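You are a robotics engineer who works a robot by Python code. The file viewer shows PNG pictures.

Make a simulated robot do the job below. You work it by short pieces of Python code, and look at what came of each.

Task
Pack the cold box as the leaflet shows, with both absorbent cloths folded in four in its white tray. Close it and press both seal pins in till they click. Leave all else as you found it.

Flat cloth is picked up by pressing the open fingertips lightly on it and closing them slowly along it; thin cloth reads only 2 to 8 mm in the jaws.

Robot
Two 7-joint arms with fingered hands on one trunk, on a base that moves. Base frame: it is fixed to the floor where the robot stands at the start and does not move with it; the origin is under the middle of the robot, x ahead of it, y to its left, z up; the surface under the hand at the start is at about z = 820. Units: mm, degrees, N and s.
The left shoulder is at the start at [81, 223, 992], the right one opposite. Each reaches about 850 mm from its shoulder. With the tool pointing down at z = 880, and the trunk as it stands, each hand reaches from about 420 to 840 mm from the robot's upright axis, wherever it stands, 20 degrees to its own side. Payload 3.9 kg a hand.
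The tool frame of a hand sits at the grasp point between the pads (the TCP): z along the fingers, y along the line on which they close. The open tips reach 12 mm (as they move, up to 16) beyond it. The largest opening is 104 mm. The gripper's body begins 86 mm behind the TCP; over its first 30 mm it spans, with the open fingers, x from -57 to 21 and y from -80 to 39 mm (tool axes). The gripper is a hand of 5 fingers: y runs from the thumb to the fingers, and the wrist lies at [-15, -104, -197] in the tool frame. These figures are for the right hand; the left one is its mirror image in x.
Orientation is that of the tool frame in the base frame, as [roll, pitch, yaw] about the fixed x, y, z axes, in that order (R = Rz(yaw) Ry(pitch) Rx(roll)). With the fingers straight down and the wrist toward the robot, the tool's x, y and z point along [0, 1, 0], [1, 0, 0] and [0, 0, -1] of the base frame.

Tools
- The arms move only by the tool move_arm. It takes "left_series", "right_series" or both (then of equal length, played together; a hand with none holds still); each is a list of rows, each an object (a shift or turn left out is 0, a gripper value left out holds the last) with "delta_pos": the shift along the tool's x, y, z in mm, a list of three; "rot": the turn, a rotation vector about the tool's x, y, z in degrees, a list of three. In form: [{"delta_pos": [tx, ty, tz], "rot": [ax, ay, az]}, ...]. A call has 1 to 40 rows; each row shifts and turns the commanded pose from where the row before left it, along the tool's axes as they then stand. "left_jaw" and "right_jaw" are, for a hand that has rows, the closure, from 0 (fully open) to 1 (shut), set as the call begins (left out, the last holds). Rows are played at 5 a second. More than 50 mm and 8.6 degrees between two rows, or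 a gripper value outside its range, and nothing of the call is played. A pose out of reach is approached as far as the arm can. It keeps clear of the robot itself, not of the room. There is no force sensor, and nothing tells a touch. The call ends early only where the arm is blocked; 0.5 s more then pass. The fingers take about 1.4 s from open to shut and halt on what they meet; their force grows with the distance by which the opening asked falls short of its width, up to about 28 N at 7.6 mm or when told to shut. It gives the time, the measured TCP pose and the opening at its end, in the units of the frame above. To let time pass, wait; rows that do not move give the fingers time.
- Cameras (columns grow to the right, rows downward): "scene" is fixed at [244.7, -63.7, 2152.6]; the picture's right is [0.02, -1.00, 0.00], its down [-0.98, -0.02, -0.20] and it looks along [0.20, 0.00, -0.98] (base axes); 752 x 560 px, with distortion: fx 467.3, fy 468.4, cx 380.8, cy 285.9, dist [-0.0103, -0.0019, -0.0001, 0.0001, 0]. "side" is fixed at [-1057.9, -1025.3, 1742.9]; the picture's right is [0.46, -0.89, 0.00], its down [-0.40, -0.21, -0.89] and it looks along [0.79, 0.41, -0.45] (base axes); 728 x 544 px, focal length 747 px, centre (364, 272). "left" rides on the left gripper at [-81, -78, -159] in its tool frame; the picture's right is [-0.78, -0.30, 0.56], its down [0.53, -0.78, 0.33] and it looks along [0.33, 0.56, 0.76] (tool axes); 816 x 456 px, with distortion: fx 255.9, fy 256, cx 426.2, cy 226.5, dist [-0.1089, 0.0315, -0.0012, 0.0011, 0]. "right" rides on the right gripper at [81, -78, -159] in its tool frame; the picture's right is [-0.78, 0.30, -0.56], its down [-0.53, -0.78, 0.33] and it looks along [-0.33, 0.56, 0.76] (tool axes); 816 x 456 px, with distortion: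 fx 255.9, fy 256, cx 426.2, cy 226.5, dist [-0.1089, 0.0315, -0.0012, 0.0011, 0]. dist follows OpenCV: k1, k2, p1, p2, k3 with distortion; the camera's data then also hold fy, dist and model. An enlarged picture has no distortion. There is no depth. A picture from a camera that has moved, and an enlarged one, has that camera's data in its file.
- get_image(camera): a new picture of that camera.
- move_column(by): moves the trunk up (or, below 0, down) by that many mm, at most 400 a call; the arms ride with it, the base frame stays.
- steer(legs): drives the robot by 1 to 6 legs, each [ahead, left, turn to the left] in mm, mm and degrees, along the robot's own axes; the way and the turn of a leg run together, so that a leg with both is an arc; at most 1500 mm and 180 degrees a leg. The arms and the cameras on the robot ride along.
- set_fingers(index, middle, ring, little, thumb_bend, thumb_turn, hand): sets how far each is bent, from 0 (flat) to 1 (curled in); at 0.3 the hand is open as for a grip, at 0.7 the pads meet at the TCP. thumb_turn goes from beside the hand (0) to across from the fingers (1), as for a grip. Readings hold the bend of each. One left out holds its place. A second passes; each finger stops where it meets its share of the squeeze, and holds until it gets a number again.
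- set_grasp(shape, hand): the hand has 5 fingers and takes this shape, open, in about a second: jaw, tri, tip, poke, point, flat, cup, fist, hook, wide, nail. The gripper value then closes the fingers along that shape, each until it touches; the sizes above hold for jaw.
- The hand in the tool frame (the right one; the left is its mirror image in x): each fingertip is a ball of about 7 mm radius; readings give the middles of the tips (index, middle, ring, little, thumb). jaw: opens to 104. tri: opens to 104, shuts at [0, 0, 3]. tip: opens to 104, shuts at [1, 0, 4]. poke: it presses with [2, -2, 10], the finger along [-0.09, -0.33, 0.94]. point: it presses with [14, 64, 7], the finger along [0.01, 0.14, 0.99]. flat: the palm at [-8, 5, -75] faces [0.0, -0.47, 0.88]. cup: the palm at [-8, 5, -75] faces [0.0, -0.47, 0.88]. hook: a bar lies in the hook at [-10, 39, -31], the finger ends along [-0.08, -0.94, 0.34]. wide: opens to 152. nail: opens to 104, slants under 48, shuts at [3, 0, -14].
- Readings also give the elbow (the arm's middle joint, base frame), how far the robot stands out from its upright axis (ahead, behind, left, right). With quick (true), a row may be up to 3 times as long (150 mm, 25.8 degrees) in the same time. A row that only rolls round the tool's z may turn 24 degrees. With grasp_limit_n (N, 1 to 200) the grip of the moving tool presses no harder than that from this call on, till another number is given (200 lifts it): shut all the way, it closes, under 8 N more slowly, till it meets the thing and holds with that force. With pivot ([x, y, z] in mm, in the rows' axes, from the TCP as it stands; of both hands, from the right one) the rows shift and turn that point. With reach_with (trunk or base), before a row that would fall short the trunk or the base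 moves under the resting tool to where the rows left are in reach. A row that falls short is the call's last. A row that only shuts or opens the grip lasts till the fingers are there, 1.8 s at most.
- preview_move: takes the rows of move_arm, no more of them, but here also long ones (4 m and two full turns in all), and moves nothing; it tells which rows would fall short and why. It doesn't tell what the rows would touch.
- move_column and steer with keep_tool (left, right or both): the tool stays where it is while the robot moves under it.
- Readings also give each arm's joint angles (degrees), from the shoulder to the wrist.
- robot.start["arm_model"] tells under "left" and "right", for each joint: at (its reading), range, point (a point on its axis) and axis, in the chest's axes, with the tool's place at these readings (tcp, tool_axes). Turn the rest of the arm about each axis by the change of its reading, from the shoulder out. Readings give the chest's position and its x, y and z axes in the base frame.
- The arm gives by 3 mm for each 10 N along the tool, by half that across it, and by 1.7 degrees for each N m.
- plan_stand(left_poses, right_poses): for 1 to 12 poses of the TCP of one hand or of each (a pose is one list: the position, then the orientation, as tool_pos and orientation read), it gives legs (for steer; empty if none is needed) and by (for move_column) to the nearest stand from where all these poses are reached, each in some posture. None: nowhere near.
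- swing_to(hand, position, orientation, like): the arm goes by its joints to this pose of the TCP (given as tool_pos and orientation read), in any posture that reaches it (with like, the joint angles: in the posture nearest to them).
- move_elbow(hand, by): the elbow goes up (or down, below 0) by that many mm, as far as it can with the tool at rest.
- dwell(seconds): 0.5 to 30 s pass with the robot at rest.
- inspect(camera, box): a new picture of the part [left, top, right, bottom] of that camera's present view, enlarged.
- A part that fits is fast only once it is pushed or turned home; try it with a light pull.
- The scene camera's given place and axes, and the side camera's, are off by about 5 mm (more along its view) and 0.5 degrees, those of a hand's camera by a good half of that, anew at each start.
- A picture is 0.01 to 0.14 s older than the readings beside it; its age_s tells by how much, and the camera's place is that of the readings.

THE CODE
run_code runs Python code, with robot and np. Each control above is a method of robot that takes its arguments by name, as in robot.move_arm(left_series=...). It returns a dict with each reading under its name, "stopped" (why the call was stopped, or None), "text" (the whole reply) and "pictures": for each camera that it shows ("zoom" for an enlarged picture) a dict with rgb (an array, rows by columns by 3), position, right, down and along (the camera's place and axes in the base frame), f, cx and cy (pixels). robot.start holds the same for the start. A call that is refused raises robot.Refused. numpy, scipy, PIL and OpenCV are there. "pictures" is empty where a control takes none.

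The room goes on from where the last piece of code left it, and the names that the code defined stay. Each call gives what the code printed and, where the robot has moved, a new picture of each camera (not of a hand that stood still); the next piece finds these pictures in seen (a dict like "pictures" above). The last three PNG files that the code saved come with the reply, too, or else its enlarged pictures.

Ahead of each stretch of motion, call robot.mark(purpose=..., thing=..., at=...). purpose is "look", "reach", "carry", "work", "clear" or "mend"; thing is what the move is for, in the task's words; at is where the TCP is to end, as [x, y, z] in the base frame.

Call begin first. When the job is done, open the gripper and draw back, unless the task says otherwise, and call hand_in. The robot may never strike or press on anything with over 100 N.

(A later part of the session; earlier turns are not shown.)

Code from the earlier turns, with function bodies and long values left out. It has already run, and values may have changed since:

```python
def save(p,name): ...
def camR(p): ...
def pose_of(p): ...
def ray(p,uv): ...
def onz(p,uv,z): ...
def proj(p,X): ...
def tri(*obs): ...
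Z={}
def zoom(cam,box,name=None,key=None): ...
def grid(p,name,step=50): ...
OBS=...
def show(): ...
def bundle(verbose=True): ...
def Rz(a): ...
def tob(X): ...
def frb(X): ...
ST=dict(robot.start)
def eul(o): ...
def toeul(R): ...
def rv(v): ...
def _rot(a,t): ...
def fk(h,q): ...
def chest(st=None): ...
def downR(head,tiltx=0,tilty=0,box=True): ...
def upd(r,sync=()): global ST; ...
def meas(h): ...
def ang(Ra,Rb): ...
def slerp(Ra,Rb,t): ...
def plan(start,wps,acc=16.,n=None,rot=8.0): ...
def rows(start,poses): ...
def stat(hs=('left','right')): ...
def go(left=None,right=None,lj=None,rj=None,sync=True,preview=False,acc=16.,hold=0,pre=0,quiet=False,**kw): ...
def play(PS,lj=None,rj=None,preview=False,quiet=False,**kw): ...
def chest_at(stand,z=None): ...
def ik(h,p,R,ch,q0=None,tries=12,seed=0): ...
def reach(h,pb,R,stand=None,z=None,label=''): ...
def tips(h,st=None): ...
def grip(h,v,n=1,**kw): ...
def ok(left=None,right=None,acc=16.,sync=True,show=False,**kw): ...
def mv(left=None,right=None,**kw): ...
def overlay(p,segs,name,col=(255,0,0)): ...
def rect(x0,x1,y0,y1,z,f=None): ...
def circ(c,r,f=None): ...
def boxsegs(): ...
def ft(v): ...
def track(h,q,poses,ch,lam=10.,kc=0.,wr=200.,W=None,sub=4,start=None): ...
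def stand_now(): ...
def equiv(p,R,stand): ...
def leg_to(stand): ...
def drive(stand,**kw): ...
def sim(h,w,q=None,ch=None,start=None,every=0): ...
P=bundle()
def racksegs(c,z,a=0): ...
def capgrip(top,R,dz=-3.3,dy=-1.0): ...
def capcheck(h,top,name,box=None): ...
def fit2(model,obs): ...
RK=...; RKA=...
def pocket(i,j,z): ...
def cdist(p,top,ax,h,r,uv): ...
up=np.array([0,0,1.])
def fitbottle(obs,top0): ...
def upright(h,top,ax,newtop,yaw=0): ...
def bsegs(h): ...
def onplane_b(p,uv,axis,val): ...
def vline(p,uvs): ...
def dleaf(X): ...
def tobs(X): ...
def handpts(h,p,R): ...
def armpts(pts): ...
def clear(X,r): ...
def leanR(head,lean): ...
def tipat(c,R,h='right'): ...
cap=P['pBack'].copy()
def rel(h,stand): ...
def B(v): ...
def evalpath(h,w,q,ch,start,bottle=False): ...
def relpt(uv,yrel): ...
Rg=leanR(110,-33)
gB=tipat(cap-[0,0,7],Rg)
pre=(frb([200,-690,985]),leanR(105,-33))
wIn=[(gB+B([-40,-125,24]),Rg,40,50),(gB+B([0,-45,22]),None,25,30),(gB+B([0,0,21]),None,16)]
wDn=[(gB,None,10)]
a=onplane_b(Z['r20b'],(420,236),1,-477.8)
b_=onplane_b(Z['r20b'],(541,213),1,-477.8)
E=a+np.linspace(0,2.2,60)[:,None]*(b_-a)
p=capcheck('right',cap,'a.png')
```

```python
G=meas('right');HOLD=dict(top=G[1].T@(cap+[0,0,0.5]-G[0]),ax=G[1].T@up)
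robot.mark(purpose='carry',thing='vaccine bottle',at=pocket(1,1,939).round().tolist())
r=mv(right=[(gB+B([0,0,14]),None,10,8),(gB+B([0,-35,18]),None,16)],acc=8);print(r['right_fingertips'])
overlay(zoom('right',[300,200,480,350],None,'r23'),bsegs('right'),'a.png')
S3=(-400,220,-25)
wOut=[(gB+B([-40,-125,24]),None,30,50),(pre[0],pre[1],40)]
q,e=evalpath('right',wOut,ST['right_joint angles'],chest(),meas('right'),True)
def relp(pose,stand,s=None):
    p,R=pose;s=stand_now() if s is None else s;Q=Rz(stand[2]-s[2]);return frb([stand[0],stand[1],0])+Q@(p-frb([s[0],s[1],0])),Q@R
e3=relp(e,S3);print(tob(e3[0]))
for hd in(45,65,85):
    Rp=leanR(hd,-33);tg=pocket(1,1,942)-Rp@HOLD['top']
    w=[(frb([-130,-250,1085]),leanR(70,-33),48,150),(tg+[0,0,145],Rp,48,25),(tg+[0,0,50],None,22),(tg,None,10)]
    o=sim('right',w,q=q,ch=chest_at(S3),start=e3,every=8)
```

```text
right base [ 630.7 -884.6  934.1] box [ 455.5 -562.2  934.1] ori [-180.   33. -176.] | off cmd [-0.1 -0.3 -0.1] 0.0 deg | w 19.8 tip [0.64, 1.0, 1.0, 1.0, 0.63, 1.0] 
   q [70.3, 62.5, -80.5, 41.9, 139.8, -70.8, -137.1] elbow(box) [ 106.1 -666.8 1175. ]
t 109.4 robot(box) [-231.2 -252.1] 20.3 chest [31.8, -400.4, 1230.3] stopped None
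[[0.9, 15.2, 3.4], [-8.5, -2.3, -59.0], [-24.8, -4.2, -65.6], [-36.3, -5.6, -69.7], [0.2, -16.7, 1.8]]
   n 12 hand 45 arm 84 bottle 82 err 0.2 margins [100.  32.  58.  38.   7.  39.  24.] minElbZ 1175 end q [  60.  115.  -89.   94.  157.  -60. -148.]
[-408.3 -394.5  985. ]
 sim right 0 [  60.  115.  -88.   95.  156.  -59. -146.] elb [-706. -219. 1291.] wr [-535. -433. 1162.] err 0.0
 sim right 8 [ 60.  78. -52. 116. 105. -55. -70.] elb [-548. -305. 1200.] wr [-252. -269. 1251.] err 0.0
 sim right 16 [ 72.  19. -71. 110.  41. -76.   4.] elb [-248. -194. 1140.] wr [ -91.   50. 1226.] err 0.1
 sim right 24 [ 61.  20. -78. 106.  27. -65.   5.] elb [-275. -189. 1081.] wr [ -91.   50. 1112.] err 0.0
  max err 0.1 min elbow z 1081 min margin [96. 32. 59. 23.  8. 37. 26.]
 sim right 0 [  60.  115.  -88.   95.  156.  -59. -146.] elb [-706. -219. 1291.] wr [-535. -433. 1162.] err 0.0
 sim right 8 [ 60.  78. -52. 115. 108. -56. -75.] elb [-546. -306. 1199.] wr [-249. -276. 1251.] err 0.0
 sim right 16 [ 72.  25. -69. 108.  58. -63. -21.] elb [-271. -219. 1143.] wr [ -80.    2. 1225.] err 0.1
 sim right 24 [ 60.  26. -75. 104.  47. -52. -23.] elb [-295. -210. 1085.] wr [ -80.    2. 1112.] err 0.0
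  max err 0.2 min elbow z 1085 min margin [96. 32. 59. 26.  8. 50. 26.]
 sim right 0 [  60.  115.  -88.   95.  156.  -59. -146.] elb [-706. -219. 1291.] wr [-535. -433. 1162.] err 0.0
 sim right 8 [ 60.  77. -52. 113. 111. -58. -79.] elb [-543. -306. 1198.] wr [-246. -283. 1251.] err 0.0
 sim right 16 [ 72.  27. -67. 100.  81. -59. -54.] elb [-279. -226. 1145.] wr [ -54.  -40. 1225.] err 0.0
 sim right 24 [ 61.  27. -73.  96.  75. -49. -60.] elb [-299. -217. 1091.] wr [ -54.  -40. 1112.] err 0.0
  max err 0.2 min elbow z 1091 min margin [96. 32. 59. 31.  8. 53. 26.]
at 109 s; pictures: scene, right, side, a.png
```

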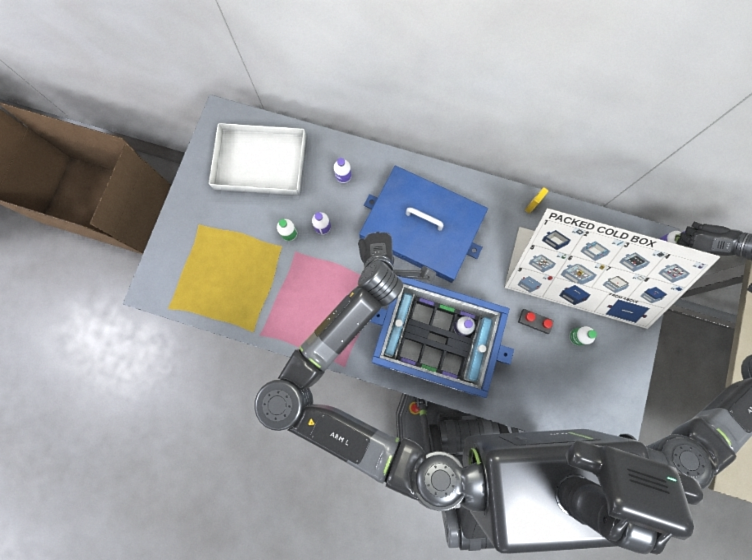

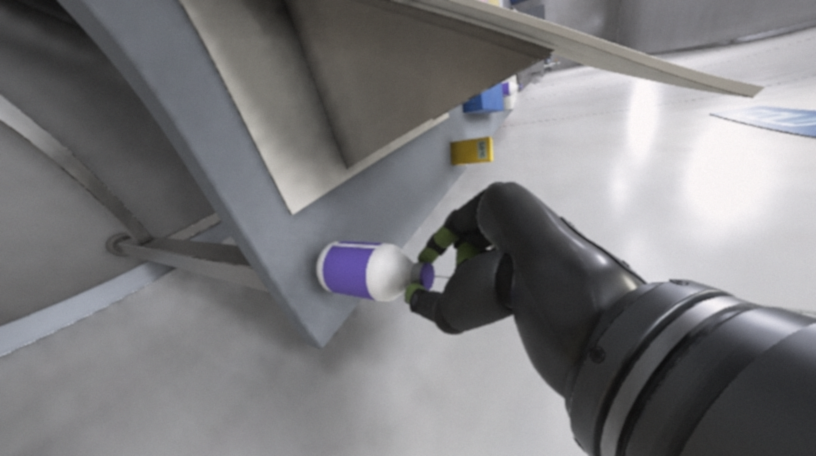

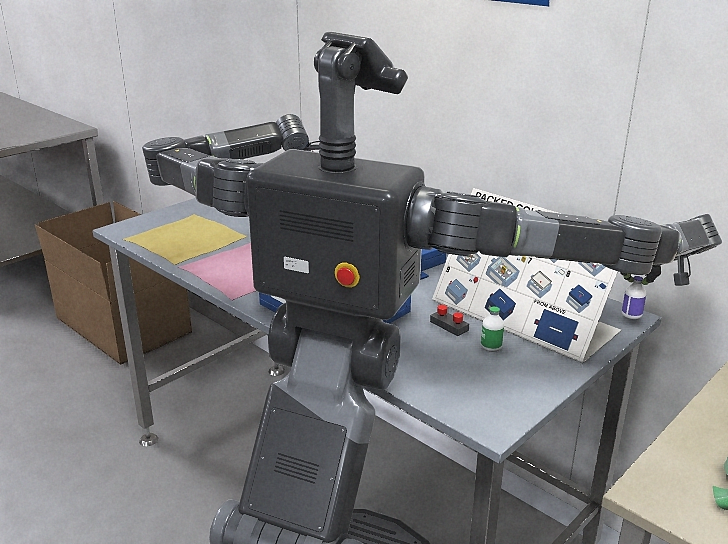

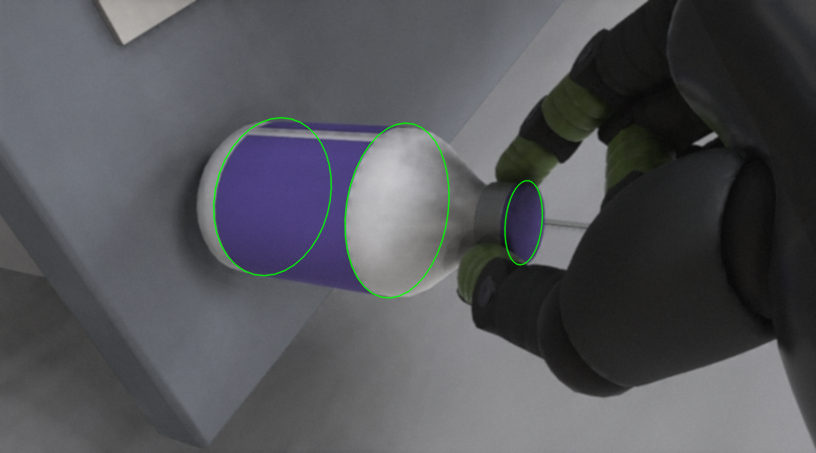

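```python
r=mv(right=wOut,acc=10);print(r['right_fingertips'])
assert r['right_grip_width']>15
r=drive(S3);print(r['right_fingertips'])
overlay(zoom('right',[300,200,480,350],None,'r23'),bsegs('right'),'a.png')
for nm,hd in(('pL1',-5),('pL2',-20),('gL',-10)): reach('left',tob(P[nm])-[0,0,3],downR(hd),label=nm)
for ij in((-1,1),(-1,-1),(-1,0),(1,0)):
    for hd in(-20,-45):
        reach('left',tob(pocket(*ij,939)),downR(hd),label=str(ij)+str(hd))
```

```text
right base [ 349.6 -935.2  984.8] box [ 199.5 -688.9  984.8] ori [-179.9   33.1  178.9] | off cmd [-0.1  1.1 -0.2] 0.1 deg | w 19.8 tip [0.64, 1.0, 1.0, 1.0, 0.63, 1.0] 
   q [76.2, 116.0, -96.2, 95.2, 146.6, -62.8, -139.8] elbow(box) [-150.2 -784.7 1259. ]
t 113.0 robot(box) [-231.2 -252.1] 20.3 chest [29.7, -400.7, 1230.0] stopped None
[[0.9, 15.2, 3.4], [-8.5, -2.3, -59.0], [-24.8, -4.2, -65.6], [-36.3, -5.6, -69.7], [1.5, -16.1, 1.7]]
leg [-192.9, 477.2, -45.3]
{}
left base [ 591.6    0.5 1031.2] box [ 172.1  277.2 1031.2] ori [180.   -0.5  49.9] | off cmd [0. 0. 0.] 0.0 deg | w 39.6 tip [0.53, 0.93, 0.95, 0.96, 0.54, 1.0] 
   q [77.3, 64.6, -74.0, 111.4, 58.3, -71.0, 50.2] elbow(box) [ -34.8  612.4 1199. ]
right base [-153.5 -481.8  983.6] box [-409.7 -393.2  983.6] ori [-179.9   33.1  133.6] | off cmd [0. 0. 0.] 0.0 deg | w 20.0 tip [0.64, 1.0, 1.0, 1.0, 0.63, 1.0] 
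   q [76.2, 116.0, -96.3, 95.3, 146.6, -62.7, -139.9] elbow(box) [-723.4 -210.3 1259. ]
t 116.2 robot(box) [-400.1  224.5] -25.3 chest [1.8, 121.0, 1230.0] stopped None
[[0.9, 15.2, 3.4], [-8.5, -2.3, -59.0], [-24.8, -4.2, -65.6], [-36.3, -5.6, -69.7], [2.3, -16.6, 2.2]]
pL1 left 12 q [ 55.  33. -16.  45.  28. -62.   8.] elbow [  -9.  475. 1085.] wrist [ 288.  423. 1115.] wrist/chest [ 568.  478. -111.] ez [1071. 1149.]
pL2 left 12 q [ 24.  65. -25.  99.  52. -60.  27.] elbow [-107.  652. 1104.] wrist [ 126.  458. 1115.] wrist/chest [ 406.  441. -112.] ez [ 962. 1162.]
gL left 12 q [ -5.  93. -19. 108.  53. -38.  55.] elbow [-142.  705. 1241.] wrist [  71.  529. 1115.] wrist/chest [ 326.  482. -113.] ez [ 949. 1241.]
(-1, 1)-20 left 11 q [  63.   18.  -83.  118.   29. -105.   93.] elbow [  -6.  371. 1088.] wrist [-147.  107. 1136.] wrist/chest [308.   8. -91.] ez [ 928. 1088.]
(-1, 1)-45 left 11 q [ 56.  25. -73. 122.  29. -91.  63.] elbow [ -17.  417. 1061.] wrist [-117.  141. 1136.] wrist/chest [320.  52. -91.] ez [ 923. 1061.]
(-1, -1)-20 left 11 q [  66.   -0.  -82.   94.   28. -100.   89.] elbow [ -36.  270. 1097.] wrist [-148.   -8. 1136.] wrist/chest [355. -97. -90.] ez [ 969. 1097.]
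(-1, -1)-45 left 11 q [ 61.   6. -75.  99.  28. -87.  62.] elbow [ -32.  309. 1072.] wrist [-118.   26. 1136.] wrist/chest [367. -53. -90.] ez [ 960. 1072.]
(-1, 0)-20 left 11 q [  65.    9.  -83.  107.   29. -103.   91.] elbow [ -17.  319. 1092.] wrist [-147.   49. 1136.] wrist/chest [331. -45. -91.] ez [ 945. 1092.]
(-1, 0)-45 left 11 q [ 58.  15. -75. 111.  29. -90.  63.] elbow [ -21.  362. 1064.] wrist [-118.   84. 1136.] wrist/chest [344.  -1. -91.] ez [ 938. 1064.]
(1, 0)-20 left 11 q [ 61.  13. -71.  94.  26. -93.  73.] elbow [ -16.  344. 1079.] wrist [ -42.   48. 1136.] wrist/chest [427.  -1. -90.] ez [ 969. 1079.]
(1, 0)-45 left 11 q [ 60.  19. -68.  96.  35. -78.  49.] elbow [ -10.  380. 1079.] wrist [ -12.   82. 1136.] wrist/chest [440.  43. -90.] ez [ 963. 1079.]
at 116 s; pictures: scene, right, left, side, a.png
```

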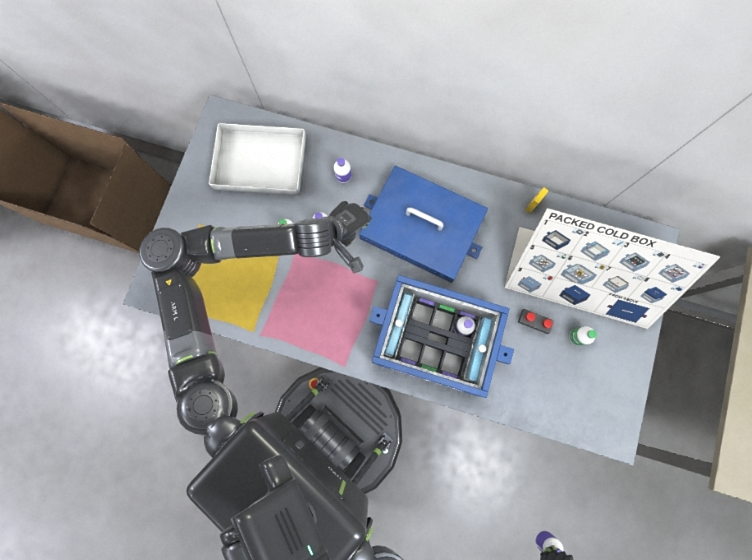

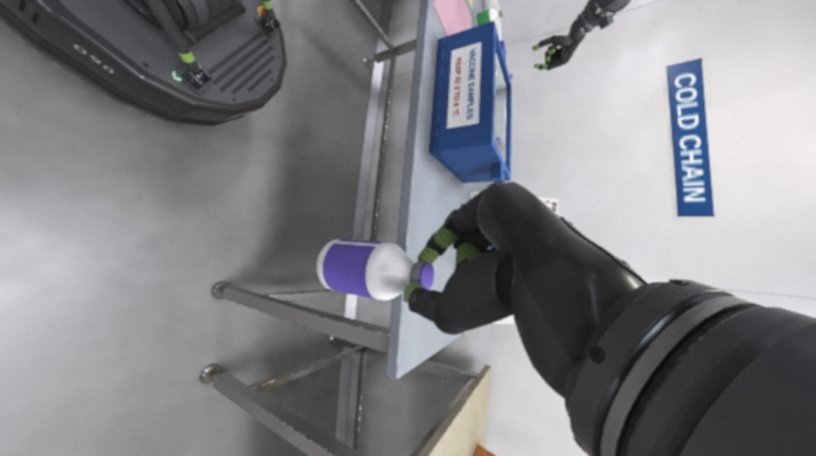

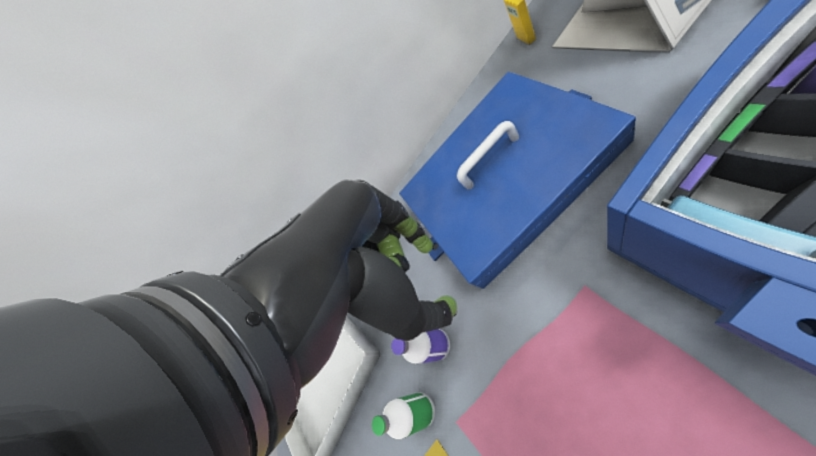

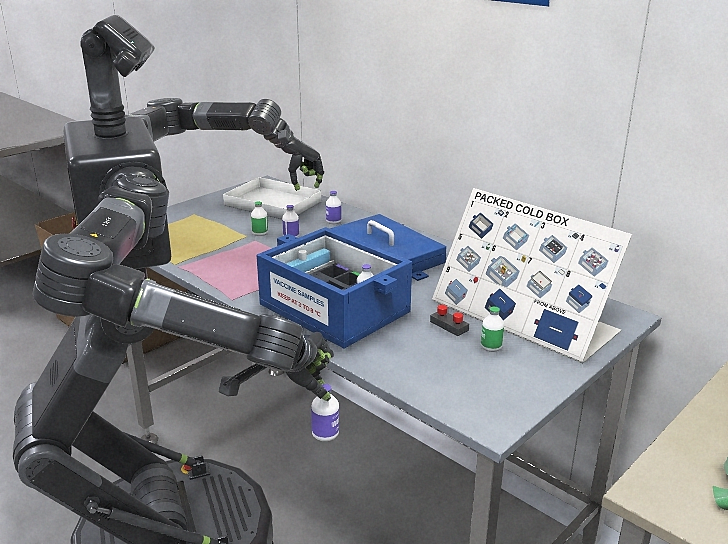

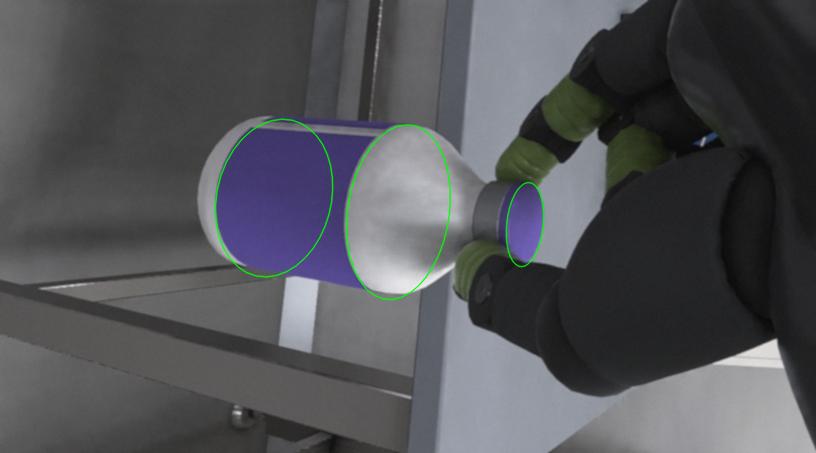

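```python
Rp=leanR(65,-33);tg=pocket(1,1,942)-Rp@HOLD['top']
w=[(frb([-200,-270,1085]),leanR(70,-33),48,130),(tg+[0,0,145],Rp,48,25),(tg+[0,0,52],None,22)]
RL=downR(-20);gL2=tipat(P['pL2']-[0,0,6.7],RL,'left')
wl=[(gL2+[0,0,55],RL,30,35),(gL2+[0,0,20],None,14,5),(gL2,None,8)]
r=mv(right=w,left=wl,lj=0.53,acc=12);print(r['right_fingertips'])
segs=racksegs(RK,887.5,RKA)+bsegs('right')
overlay(zoom('right',[290,190,480,360],None,'r24'),segs,'a.png');overlay(zoom('scene',[400,280,480,340],None,'s24'),segs,'b.png');capcheck('left',P['pL2'],'c.png');
```

```text
left base [675.7 115.4 916.4] box [220.9 410.9 916.4] ori [-179.9   -0.    53.8] | off cmd [ 2.1  1.6 -1.1] 0.1 deg | w 46.4 tip [0.51, 0.93, 0.95, 0.96, 0.53, 1.0] 
   q [62.1, 76.2, -77.0, 98.9, 57.8, -45.4, 39.7] elbow(box) [ -85.3  664.4 1189. ]
right base [ 414.  -177.8  990.3] box [ 51.   56.5 990.3] ori [179.9  33.  138.7] | off cmd [1.  0.1 0. ] 0.1 deg | w 17.2 tip [0.64, 1.0, 1.0, 1.0, 0.64, 1.0] 
   q [73.8, 27.1, -82.1, 106.6, 52.9, -51.0, -15.8] elbow(box) [-278.8 -228.5 1147. ]
t 121.5 robot(box) [-400.1  224.7] -25.3 chest [6.0, 123.8, 1230.7] stopped None
[[0.9, 15.2, 3.4], [-8.5, -2.3, -59.0], [-24.8, -4.2, -65.6], [-36.3, -5.6, -69.7], [0.3, -16.3, 2.9]]
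at 121 s; pictures: scene, right, left, side, a.png, b.png, c.png
```

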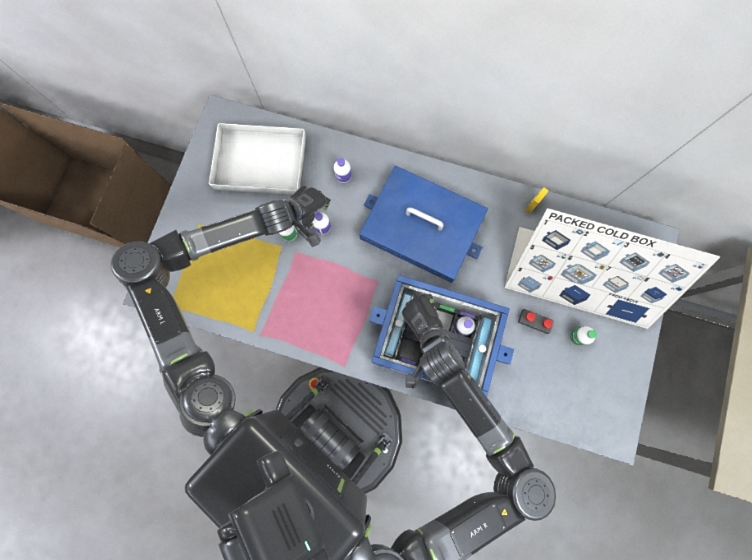

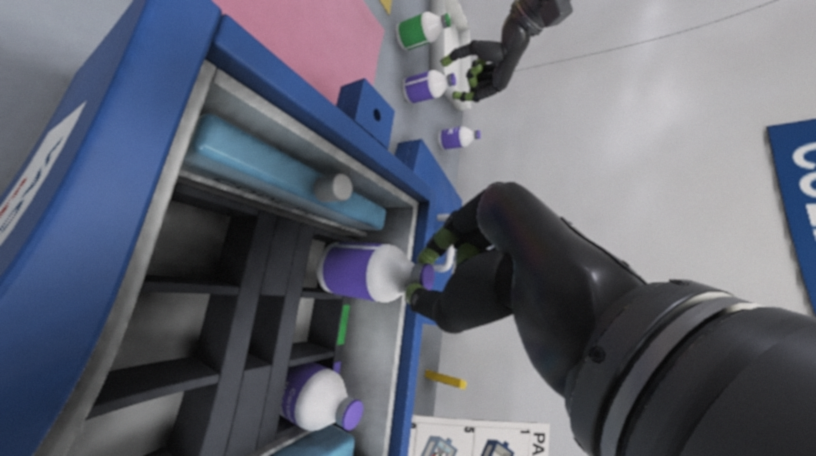

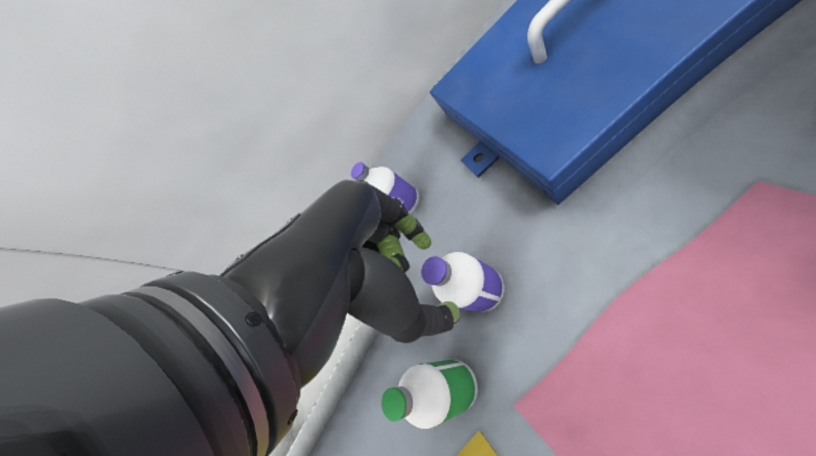

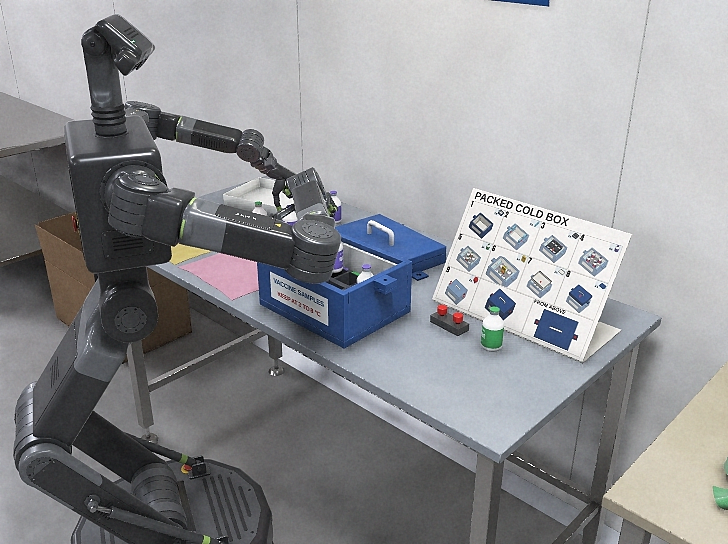

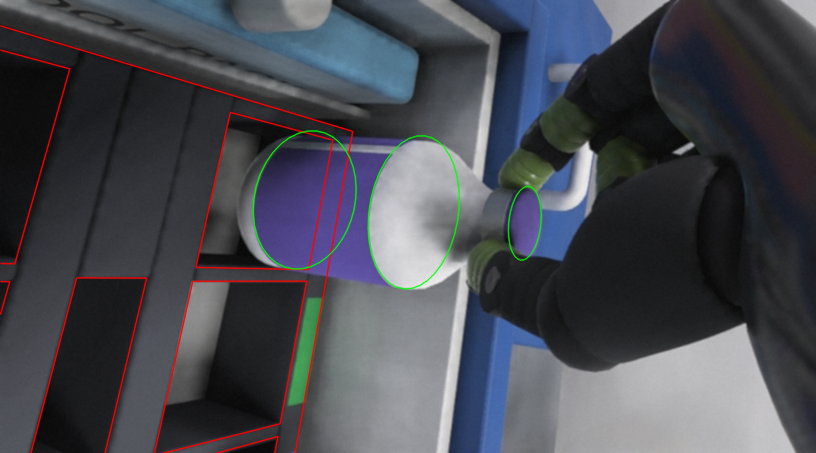

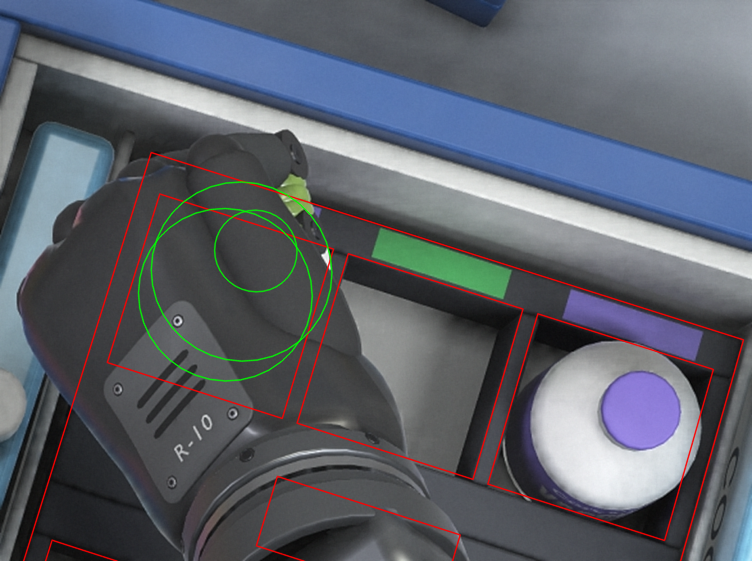

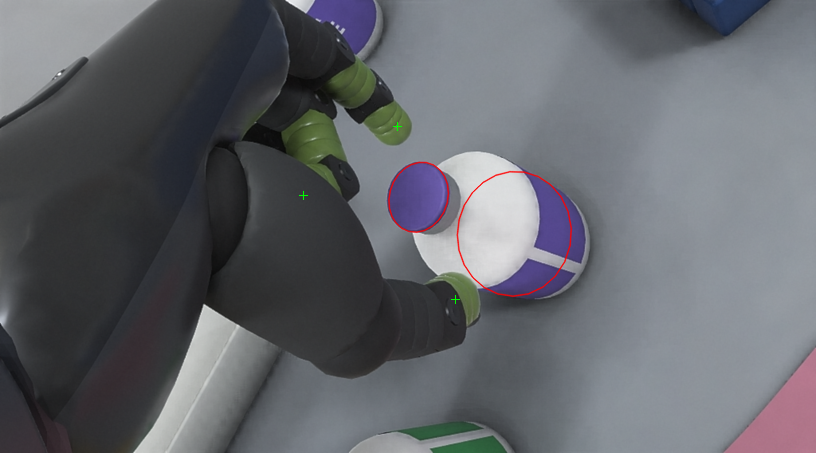

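```python
w=[(tg+[0,0,41],Rp,6,3),(tg+[0,0,8],None,12,3),(tg,None,6)]
r=mv(right=w,left=[(gL2,RL,3)]);print(r['right_fingertips'])
segs=racksegs(RK,887.5,RKA)+bsegs('right')
overlay(zoom('right',[290,190,480,360],None,'r24'),segs,'a.png');capcheck('left',P['pL2'],'c.png');
```

```text
left base [673.  113.4 918.4] box [218.9 408.2 918.4] ori [-179.9   -0.    53.8] | off cmd [-0.6 -0.4  0.9] 0.1 deg | w 46.4 tip [0.51, 0.93, 0.95, 0.96, 0.53, 1.0] 
   q [62.2, 76.2, -76.8, 99.4, 57.4, -46.0, 40.2] elbow(box) [ -84.   663.7 1189. ]
right base [ 412.1 -177.8  939.3] box [ 49.2  56.  939.3] ori [179.9  33.1 138.7] | off cmd [-0.9  0.1  1. ] 0.2 deg | w 17.4 tip [0.64, 1.0, 1.0, 1.0, 0.64, 1.0] 
   q [68.1, 26.9, -84.2, 104.2, 46.9, -46.7, -16.0] elbow(box) [-286.5 -223.5 1118. ]
t 123.3 robot(box) [-400.2  224.7] -25.3 chest [5.5, 124.0, 1230.7] stopped None
[[0.9, 15.2, 3.4], [-8.5, -2.3, -59.0], [-24.8, -4.2, -65.6], [-36.3, -5.6, -69.7], [0.3, -16.3, 2.9]]
at 123 s; pictures: scene, right, side, a.png, c.png
```

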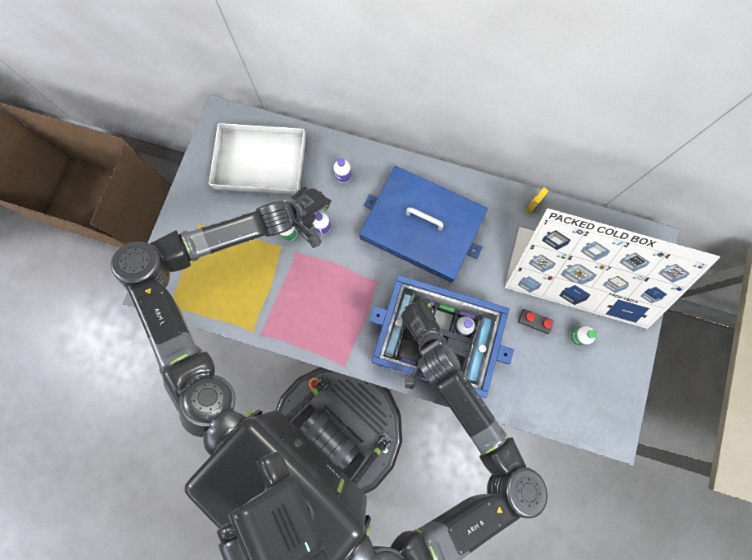

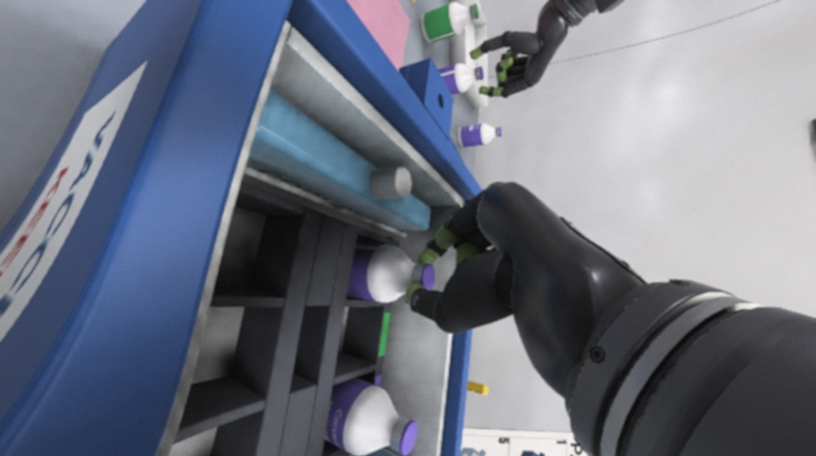

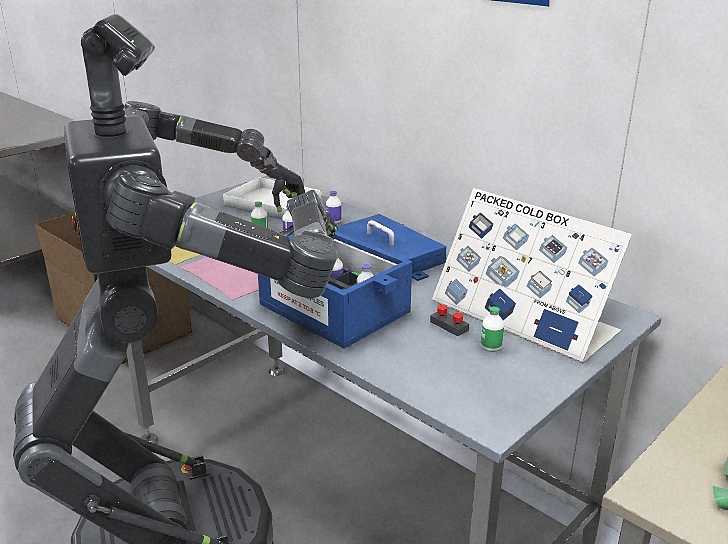

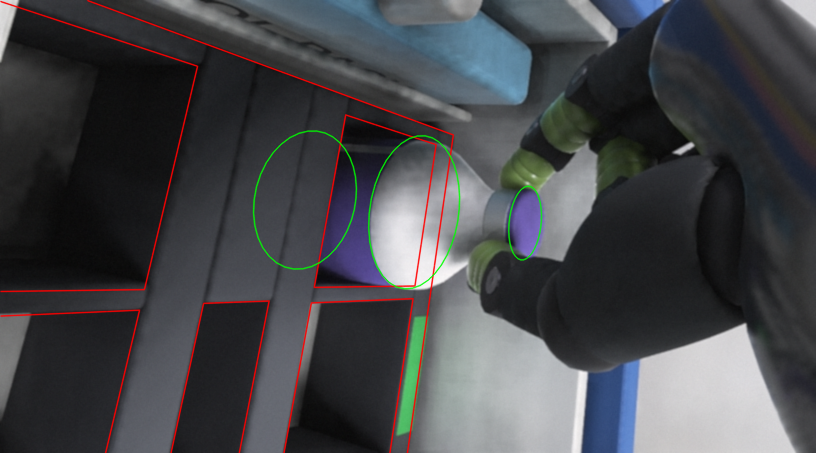

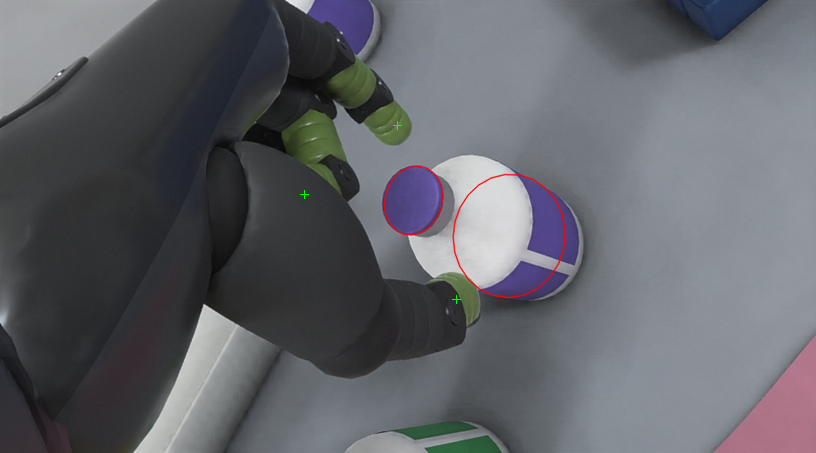

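```python
robot.mark(purpose='clear',thing='vaccine bottle; left hand grips the next',at=frb([-40,-260,1050]).round().tolist())
r=upd(robot.move_arm(left_series=[dict(delta_pos=[0,0,0.8])],right_series=[dict(delta_pos=[0,0,0])],left_jaw=1.0,right_jaw=0.62,grasp_limit_n=12))
print(r['left_grip_width'],r['left_fingertips'],r['right_grip_width'])
assert 14<r['left_grip_width']<25
def hold_bottle(h,top):
    global HOLD
    p,R=meas(h);HOLD=dict(top=R.T@(np.array(top)-p),ax=R.T@up);print('hold',HOLD['top'])
hold_bottle('left',P['pL2'])
Rp=downR(-45);tg=pocket(-1,-1,942.2)-Rp@HOLD['top'];p0=meas('left')[0];pr=meas('right')[0]
wr=[(pr+[0,0,25],None,14,10),(pr+B([0,-10,105]),None,45,50),(frb([-40,-260,1050]),downR(20),48)]
wl=[(p0+[0,0,25],None,12,10),(p0+B([-10,-30,170]),None,42,90),(tg+[0,0,148],Rp,48,25),(tg+[0,0,52],None,22)]
sim('left',wl,every=6);sim('right',wr)
robot.mark(purpose='carry',thing='vaccine bottle',at=tg.round().tolist())
r=mv(right=wr,left=wl,acc=12);print(r['left_fingertips'],'top',tob(meas('left')[0]+meas('left')[1]@HOLD['top']),'pocket',tob(pocket(-1,-1,994)))
segs=racksegs(RK,887.5,RKA)+bsegs('left')
overlay(zoom('left',[370,190,560,360],None,'l25'),segs,'a.png');overlay(zoom('right',[0,40,330,300],None,'r25'),segs,'b.png')
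```

```text
15.4 [[-0.6, 11.7, 4.0], [7.7, -4.2, -51.8], [25.2, -7.2, -60.3], [36.5, -7.4, -67.1], [0.0, -19.0, 4.0]] 40.3
hold [-0.2  0.3 -4.3]
 sim left 0 [ 63.  76. -76. 100.  58. -47.  40.] elb [ -83.  668. 1188.] wr [ 126.  458. 1123.] err 0.1
 sim left 6 [ 80.  70. -67. 112.  66. -76.  44.] elb [ -50.  638. 1213.] wr [  83.  375. 1284.] err 0.2
 sim left 12 [ 85.  31. -74. 116.  57. -91.  67.] elb [  32.  434. 1208.] wr [ -48.  152. 1283.] err 0.2
 sim left 18 [ 81.   7. -83. 101.  47. -86.  72.] elb [   6.  300. 1180.] wr [-118.   27. 1217.] err 0.1
 sim left 20 [ 79.   7. -86. 101.  44. -84.  73.] elb [   4.  303. 1164.] wr [-118.   27. 1187.] err 0.1
  max err 0.2 min elbow z 1164 min margin [83. 29. 61. 25. 97. 23. 99.]
 sim right 12 [ 78.  59. -69.  89.  95. -64. -19.] elb [-432. -306. 1199.] wr [-133. -310. 1247.] err 0.1
  max err 0.2 min elbow z 1123 min margin [ 91.  50.  63.  35.  69.  51. 153.]
left base [ 281.5 -259.4  991.3] box [-53.6 -58.7 991.3] ori [179.7   0.2  28.9] | off cmd [ 1.2 -1.1  1.4] 0.4 deg | w 15.4 tip [0.65, 1.0, 1.0, 1.0, 0.61, 1.0] 
   q [80.0, 8.2, -86.6, 102.0, 44.4, -82.9, 74.3] elbow(box) [   7.2  305.  1172. ]
right base [ 240.2 -456.7 1050.9] box [ -38.5 -259.7 1050.9] ori [-179.8    0.3   94.3] | off cmd [ 1.5 -0.1  0.9] 0.6 deg | w 40.3 tip [0.54, 0.93, 0.95, 0.96, 0.54, 1.0] 
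   q [78.5, 58.3, -69.1, 89.6, 93.5, -65.0, -17.4] elbow(box) [-430.2 -309.8 1198. ]
t 131.0 robot(box) [-400.1  224.7] -25.3 chest [3.9, 120.1, 1229.9] stopped None
[[-0.6, 11.7, 4.0], [8.2, -2.0, -58.7], [24.6, -4.6, -65.9], [37.3, -6.1, -70.8], [-1.2, -18.9, 3.6]] top [-53.6 -59.  995.6] pocket [-55.  -58.3 994. ]
at 131 s; pictures: scene, right, left, side, a.png, b.png
```

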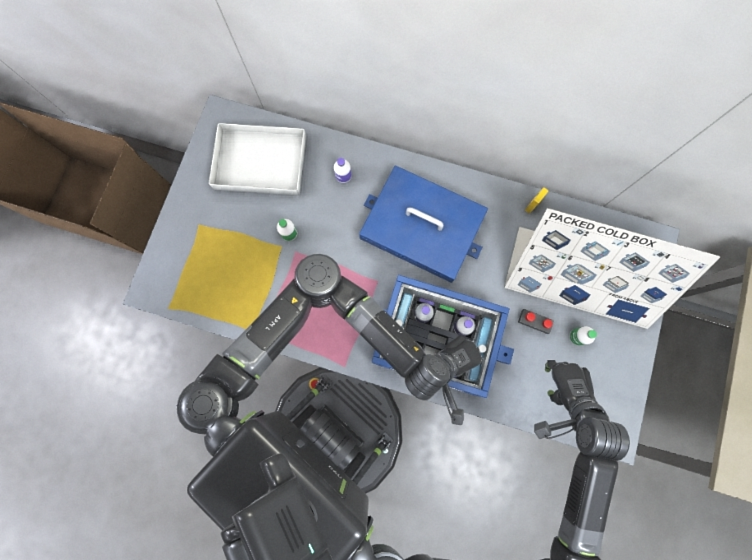

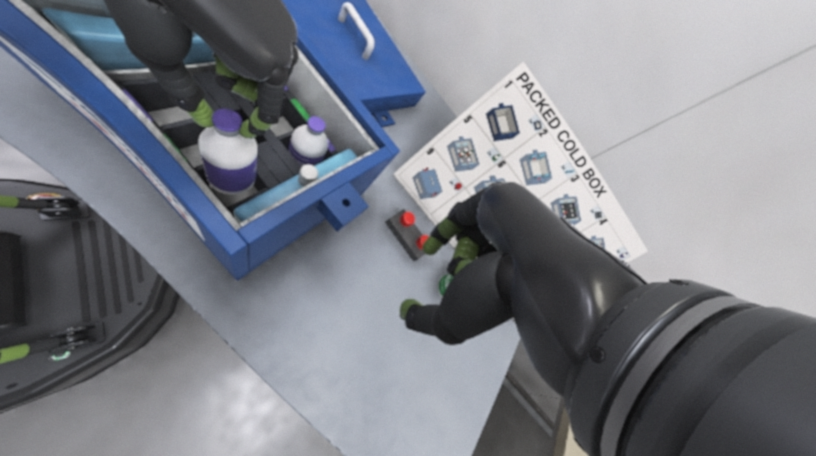

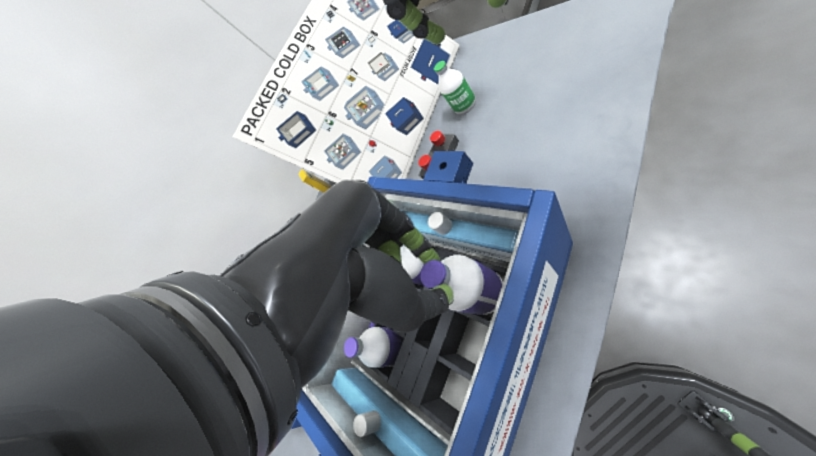

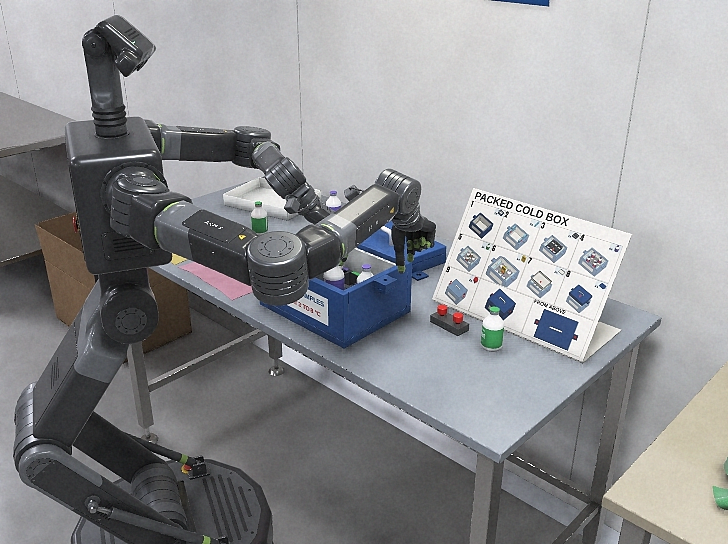

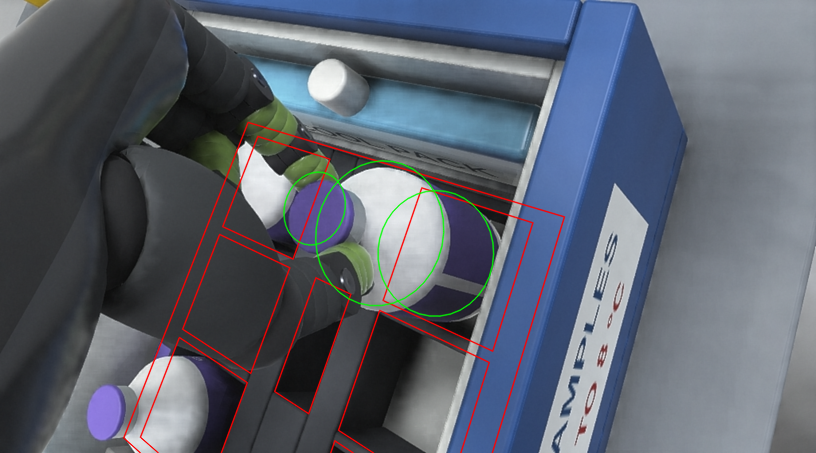

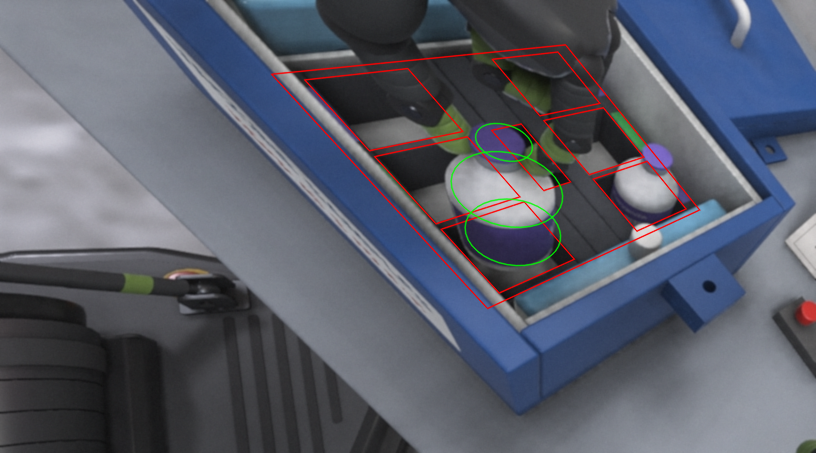

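```python
HOLD['top']=HOLD['top']+[-0.5,-2.8,0]
segs=racksegs(RK,887.5,RKA)+bsegs('left')
overlay(Z['l25'],segs,'a.png');overlay(zoom('right',[160,80,330,240],None,'r25'),segs,'b.png')
print('top',tob(meas('left')[0]+meas('left')[1]@HOLD['top']),'pocket',tob(pocket(-1,-1,994)))
```

```text
top [-55.9 -57.4 995.6] pocket [-55.  -58.3 994. ]
at 131 s; pictures: a.png, b.png
```

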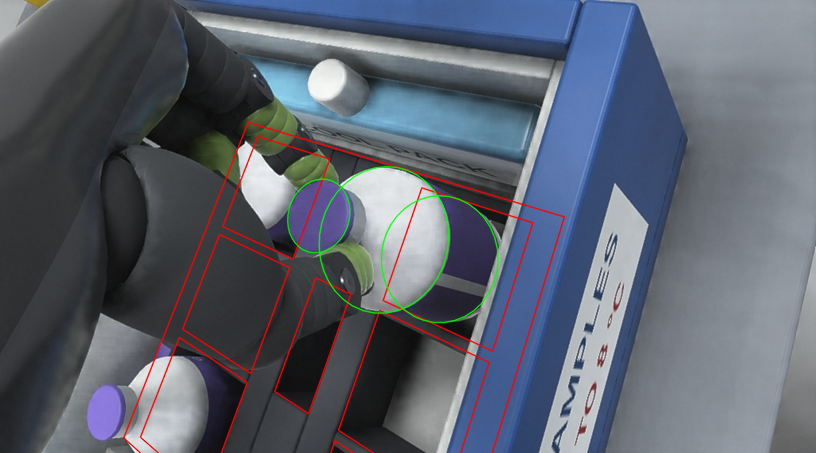

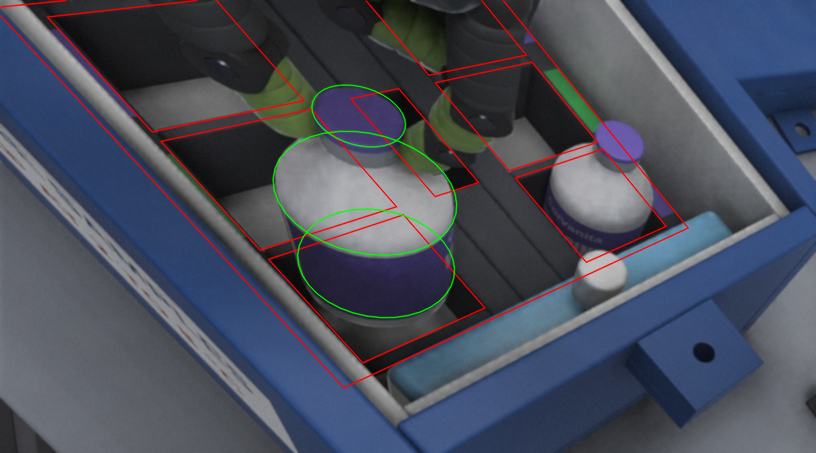

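```python
def insert(h,tg,Rp):
    w=[(tg+[0,0,46],Rp,5,2),(tg+[0,0,38],None,6,3),(tg+[0,0,8],None,12,3),(tg,None,6)]
    r=mv(**{h:w});print(r[h+'_fingertips'])
    p,R=meas(h);print('top',tob(p+R@HOLD['top']));return r
tg=pocket(-1,-1,942.0)-Rp@HOLD['top']
insert('left',tg,Rp)
segs=racksegs(RK,887.5,RKA)+bsegs('left')
overlay(zoom('left',[370,190,560,360],None,'l25'),segs,'a.png');overlay(zoom('right',[160,80,330,240],None,'r25'),segs,'b.png')
```

```text
left base [ 282.2 -260.2  938.3] box [-52.7 -59.2 938.3] ori [-179.8   -0.1   28.9] | off cmd [0.1 0.3 0.6] 0.2 deg | w 15.4 tip [0.65, 1.0, 1.0, 1.0, 0.61, 1.0] 
   q [74.8, 7.9, -90.2, 99.2, 38.8, -79.1, 74.8] elbow(box) [   0.4  307.1 1142. ]
t 132.7 robot(box) [-400.1  224.7] -25.3 chest [3.7, 120.0, 1229.9] stopped None
[[-0.6, 11.7, 4.0], [8.2, -2.0, -58.7], [24.6, -4.6, -65.9], [37.3, -6.1, -70.8], [-1.2, -18.9, 3.6]]
top [-55.  -58.  942.6]
at 133 s; pictures: scene, left, side, a.png, b.png
```

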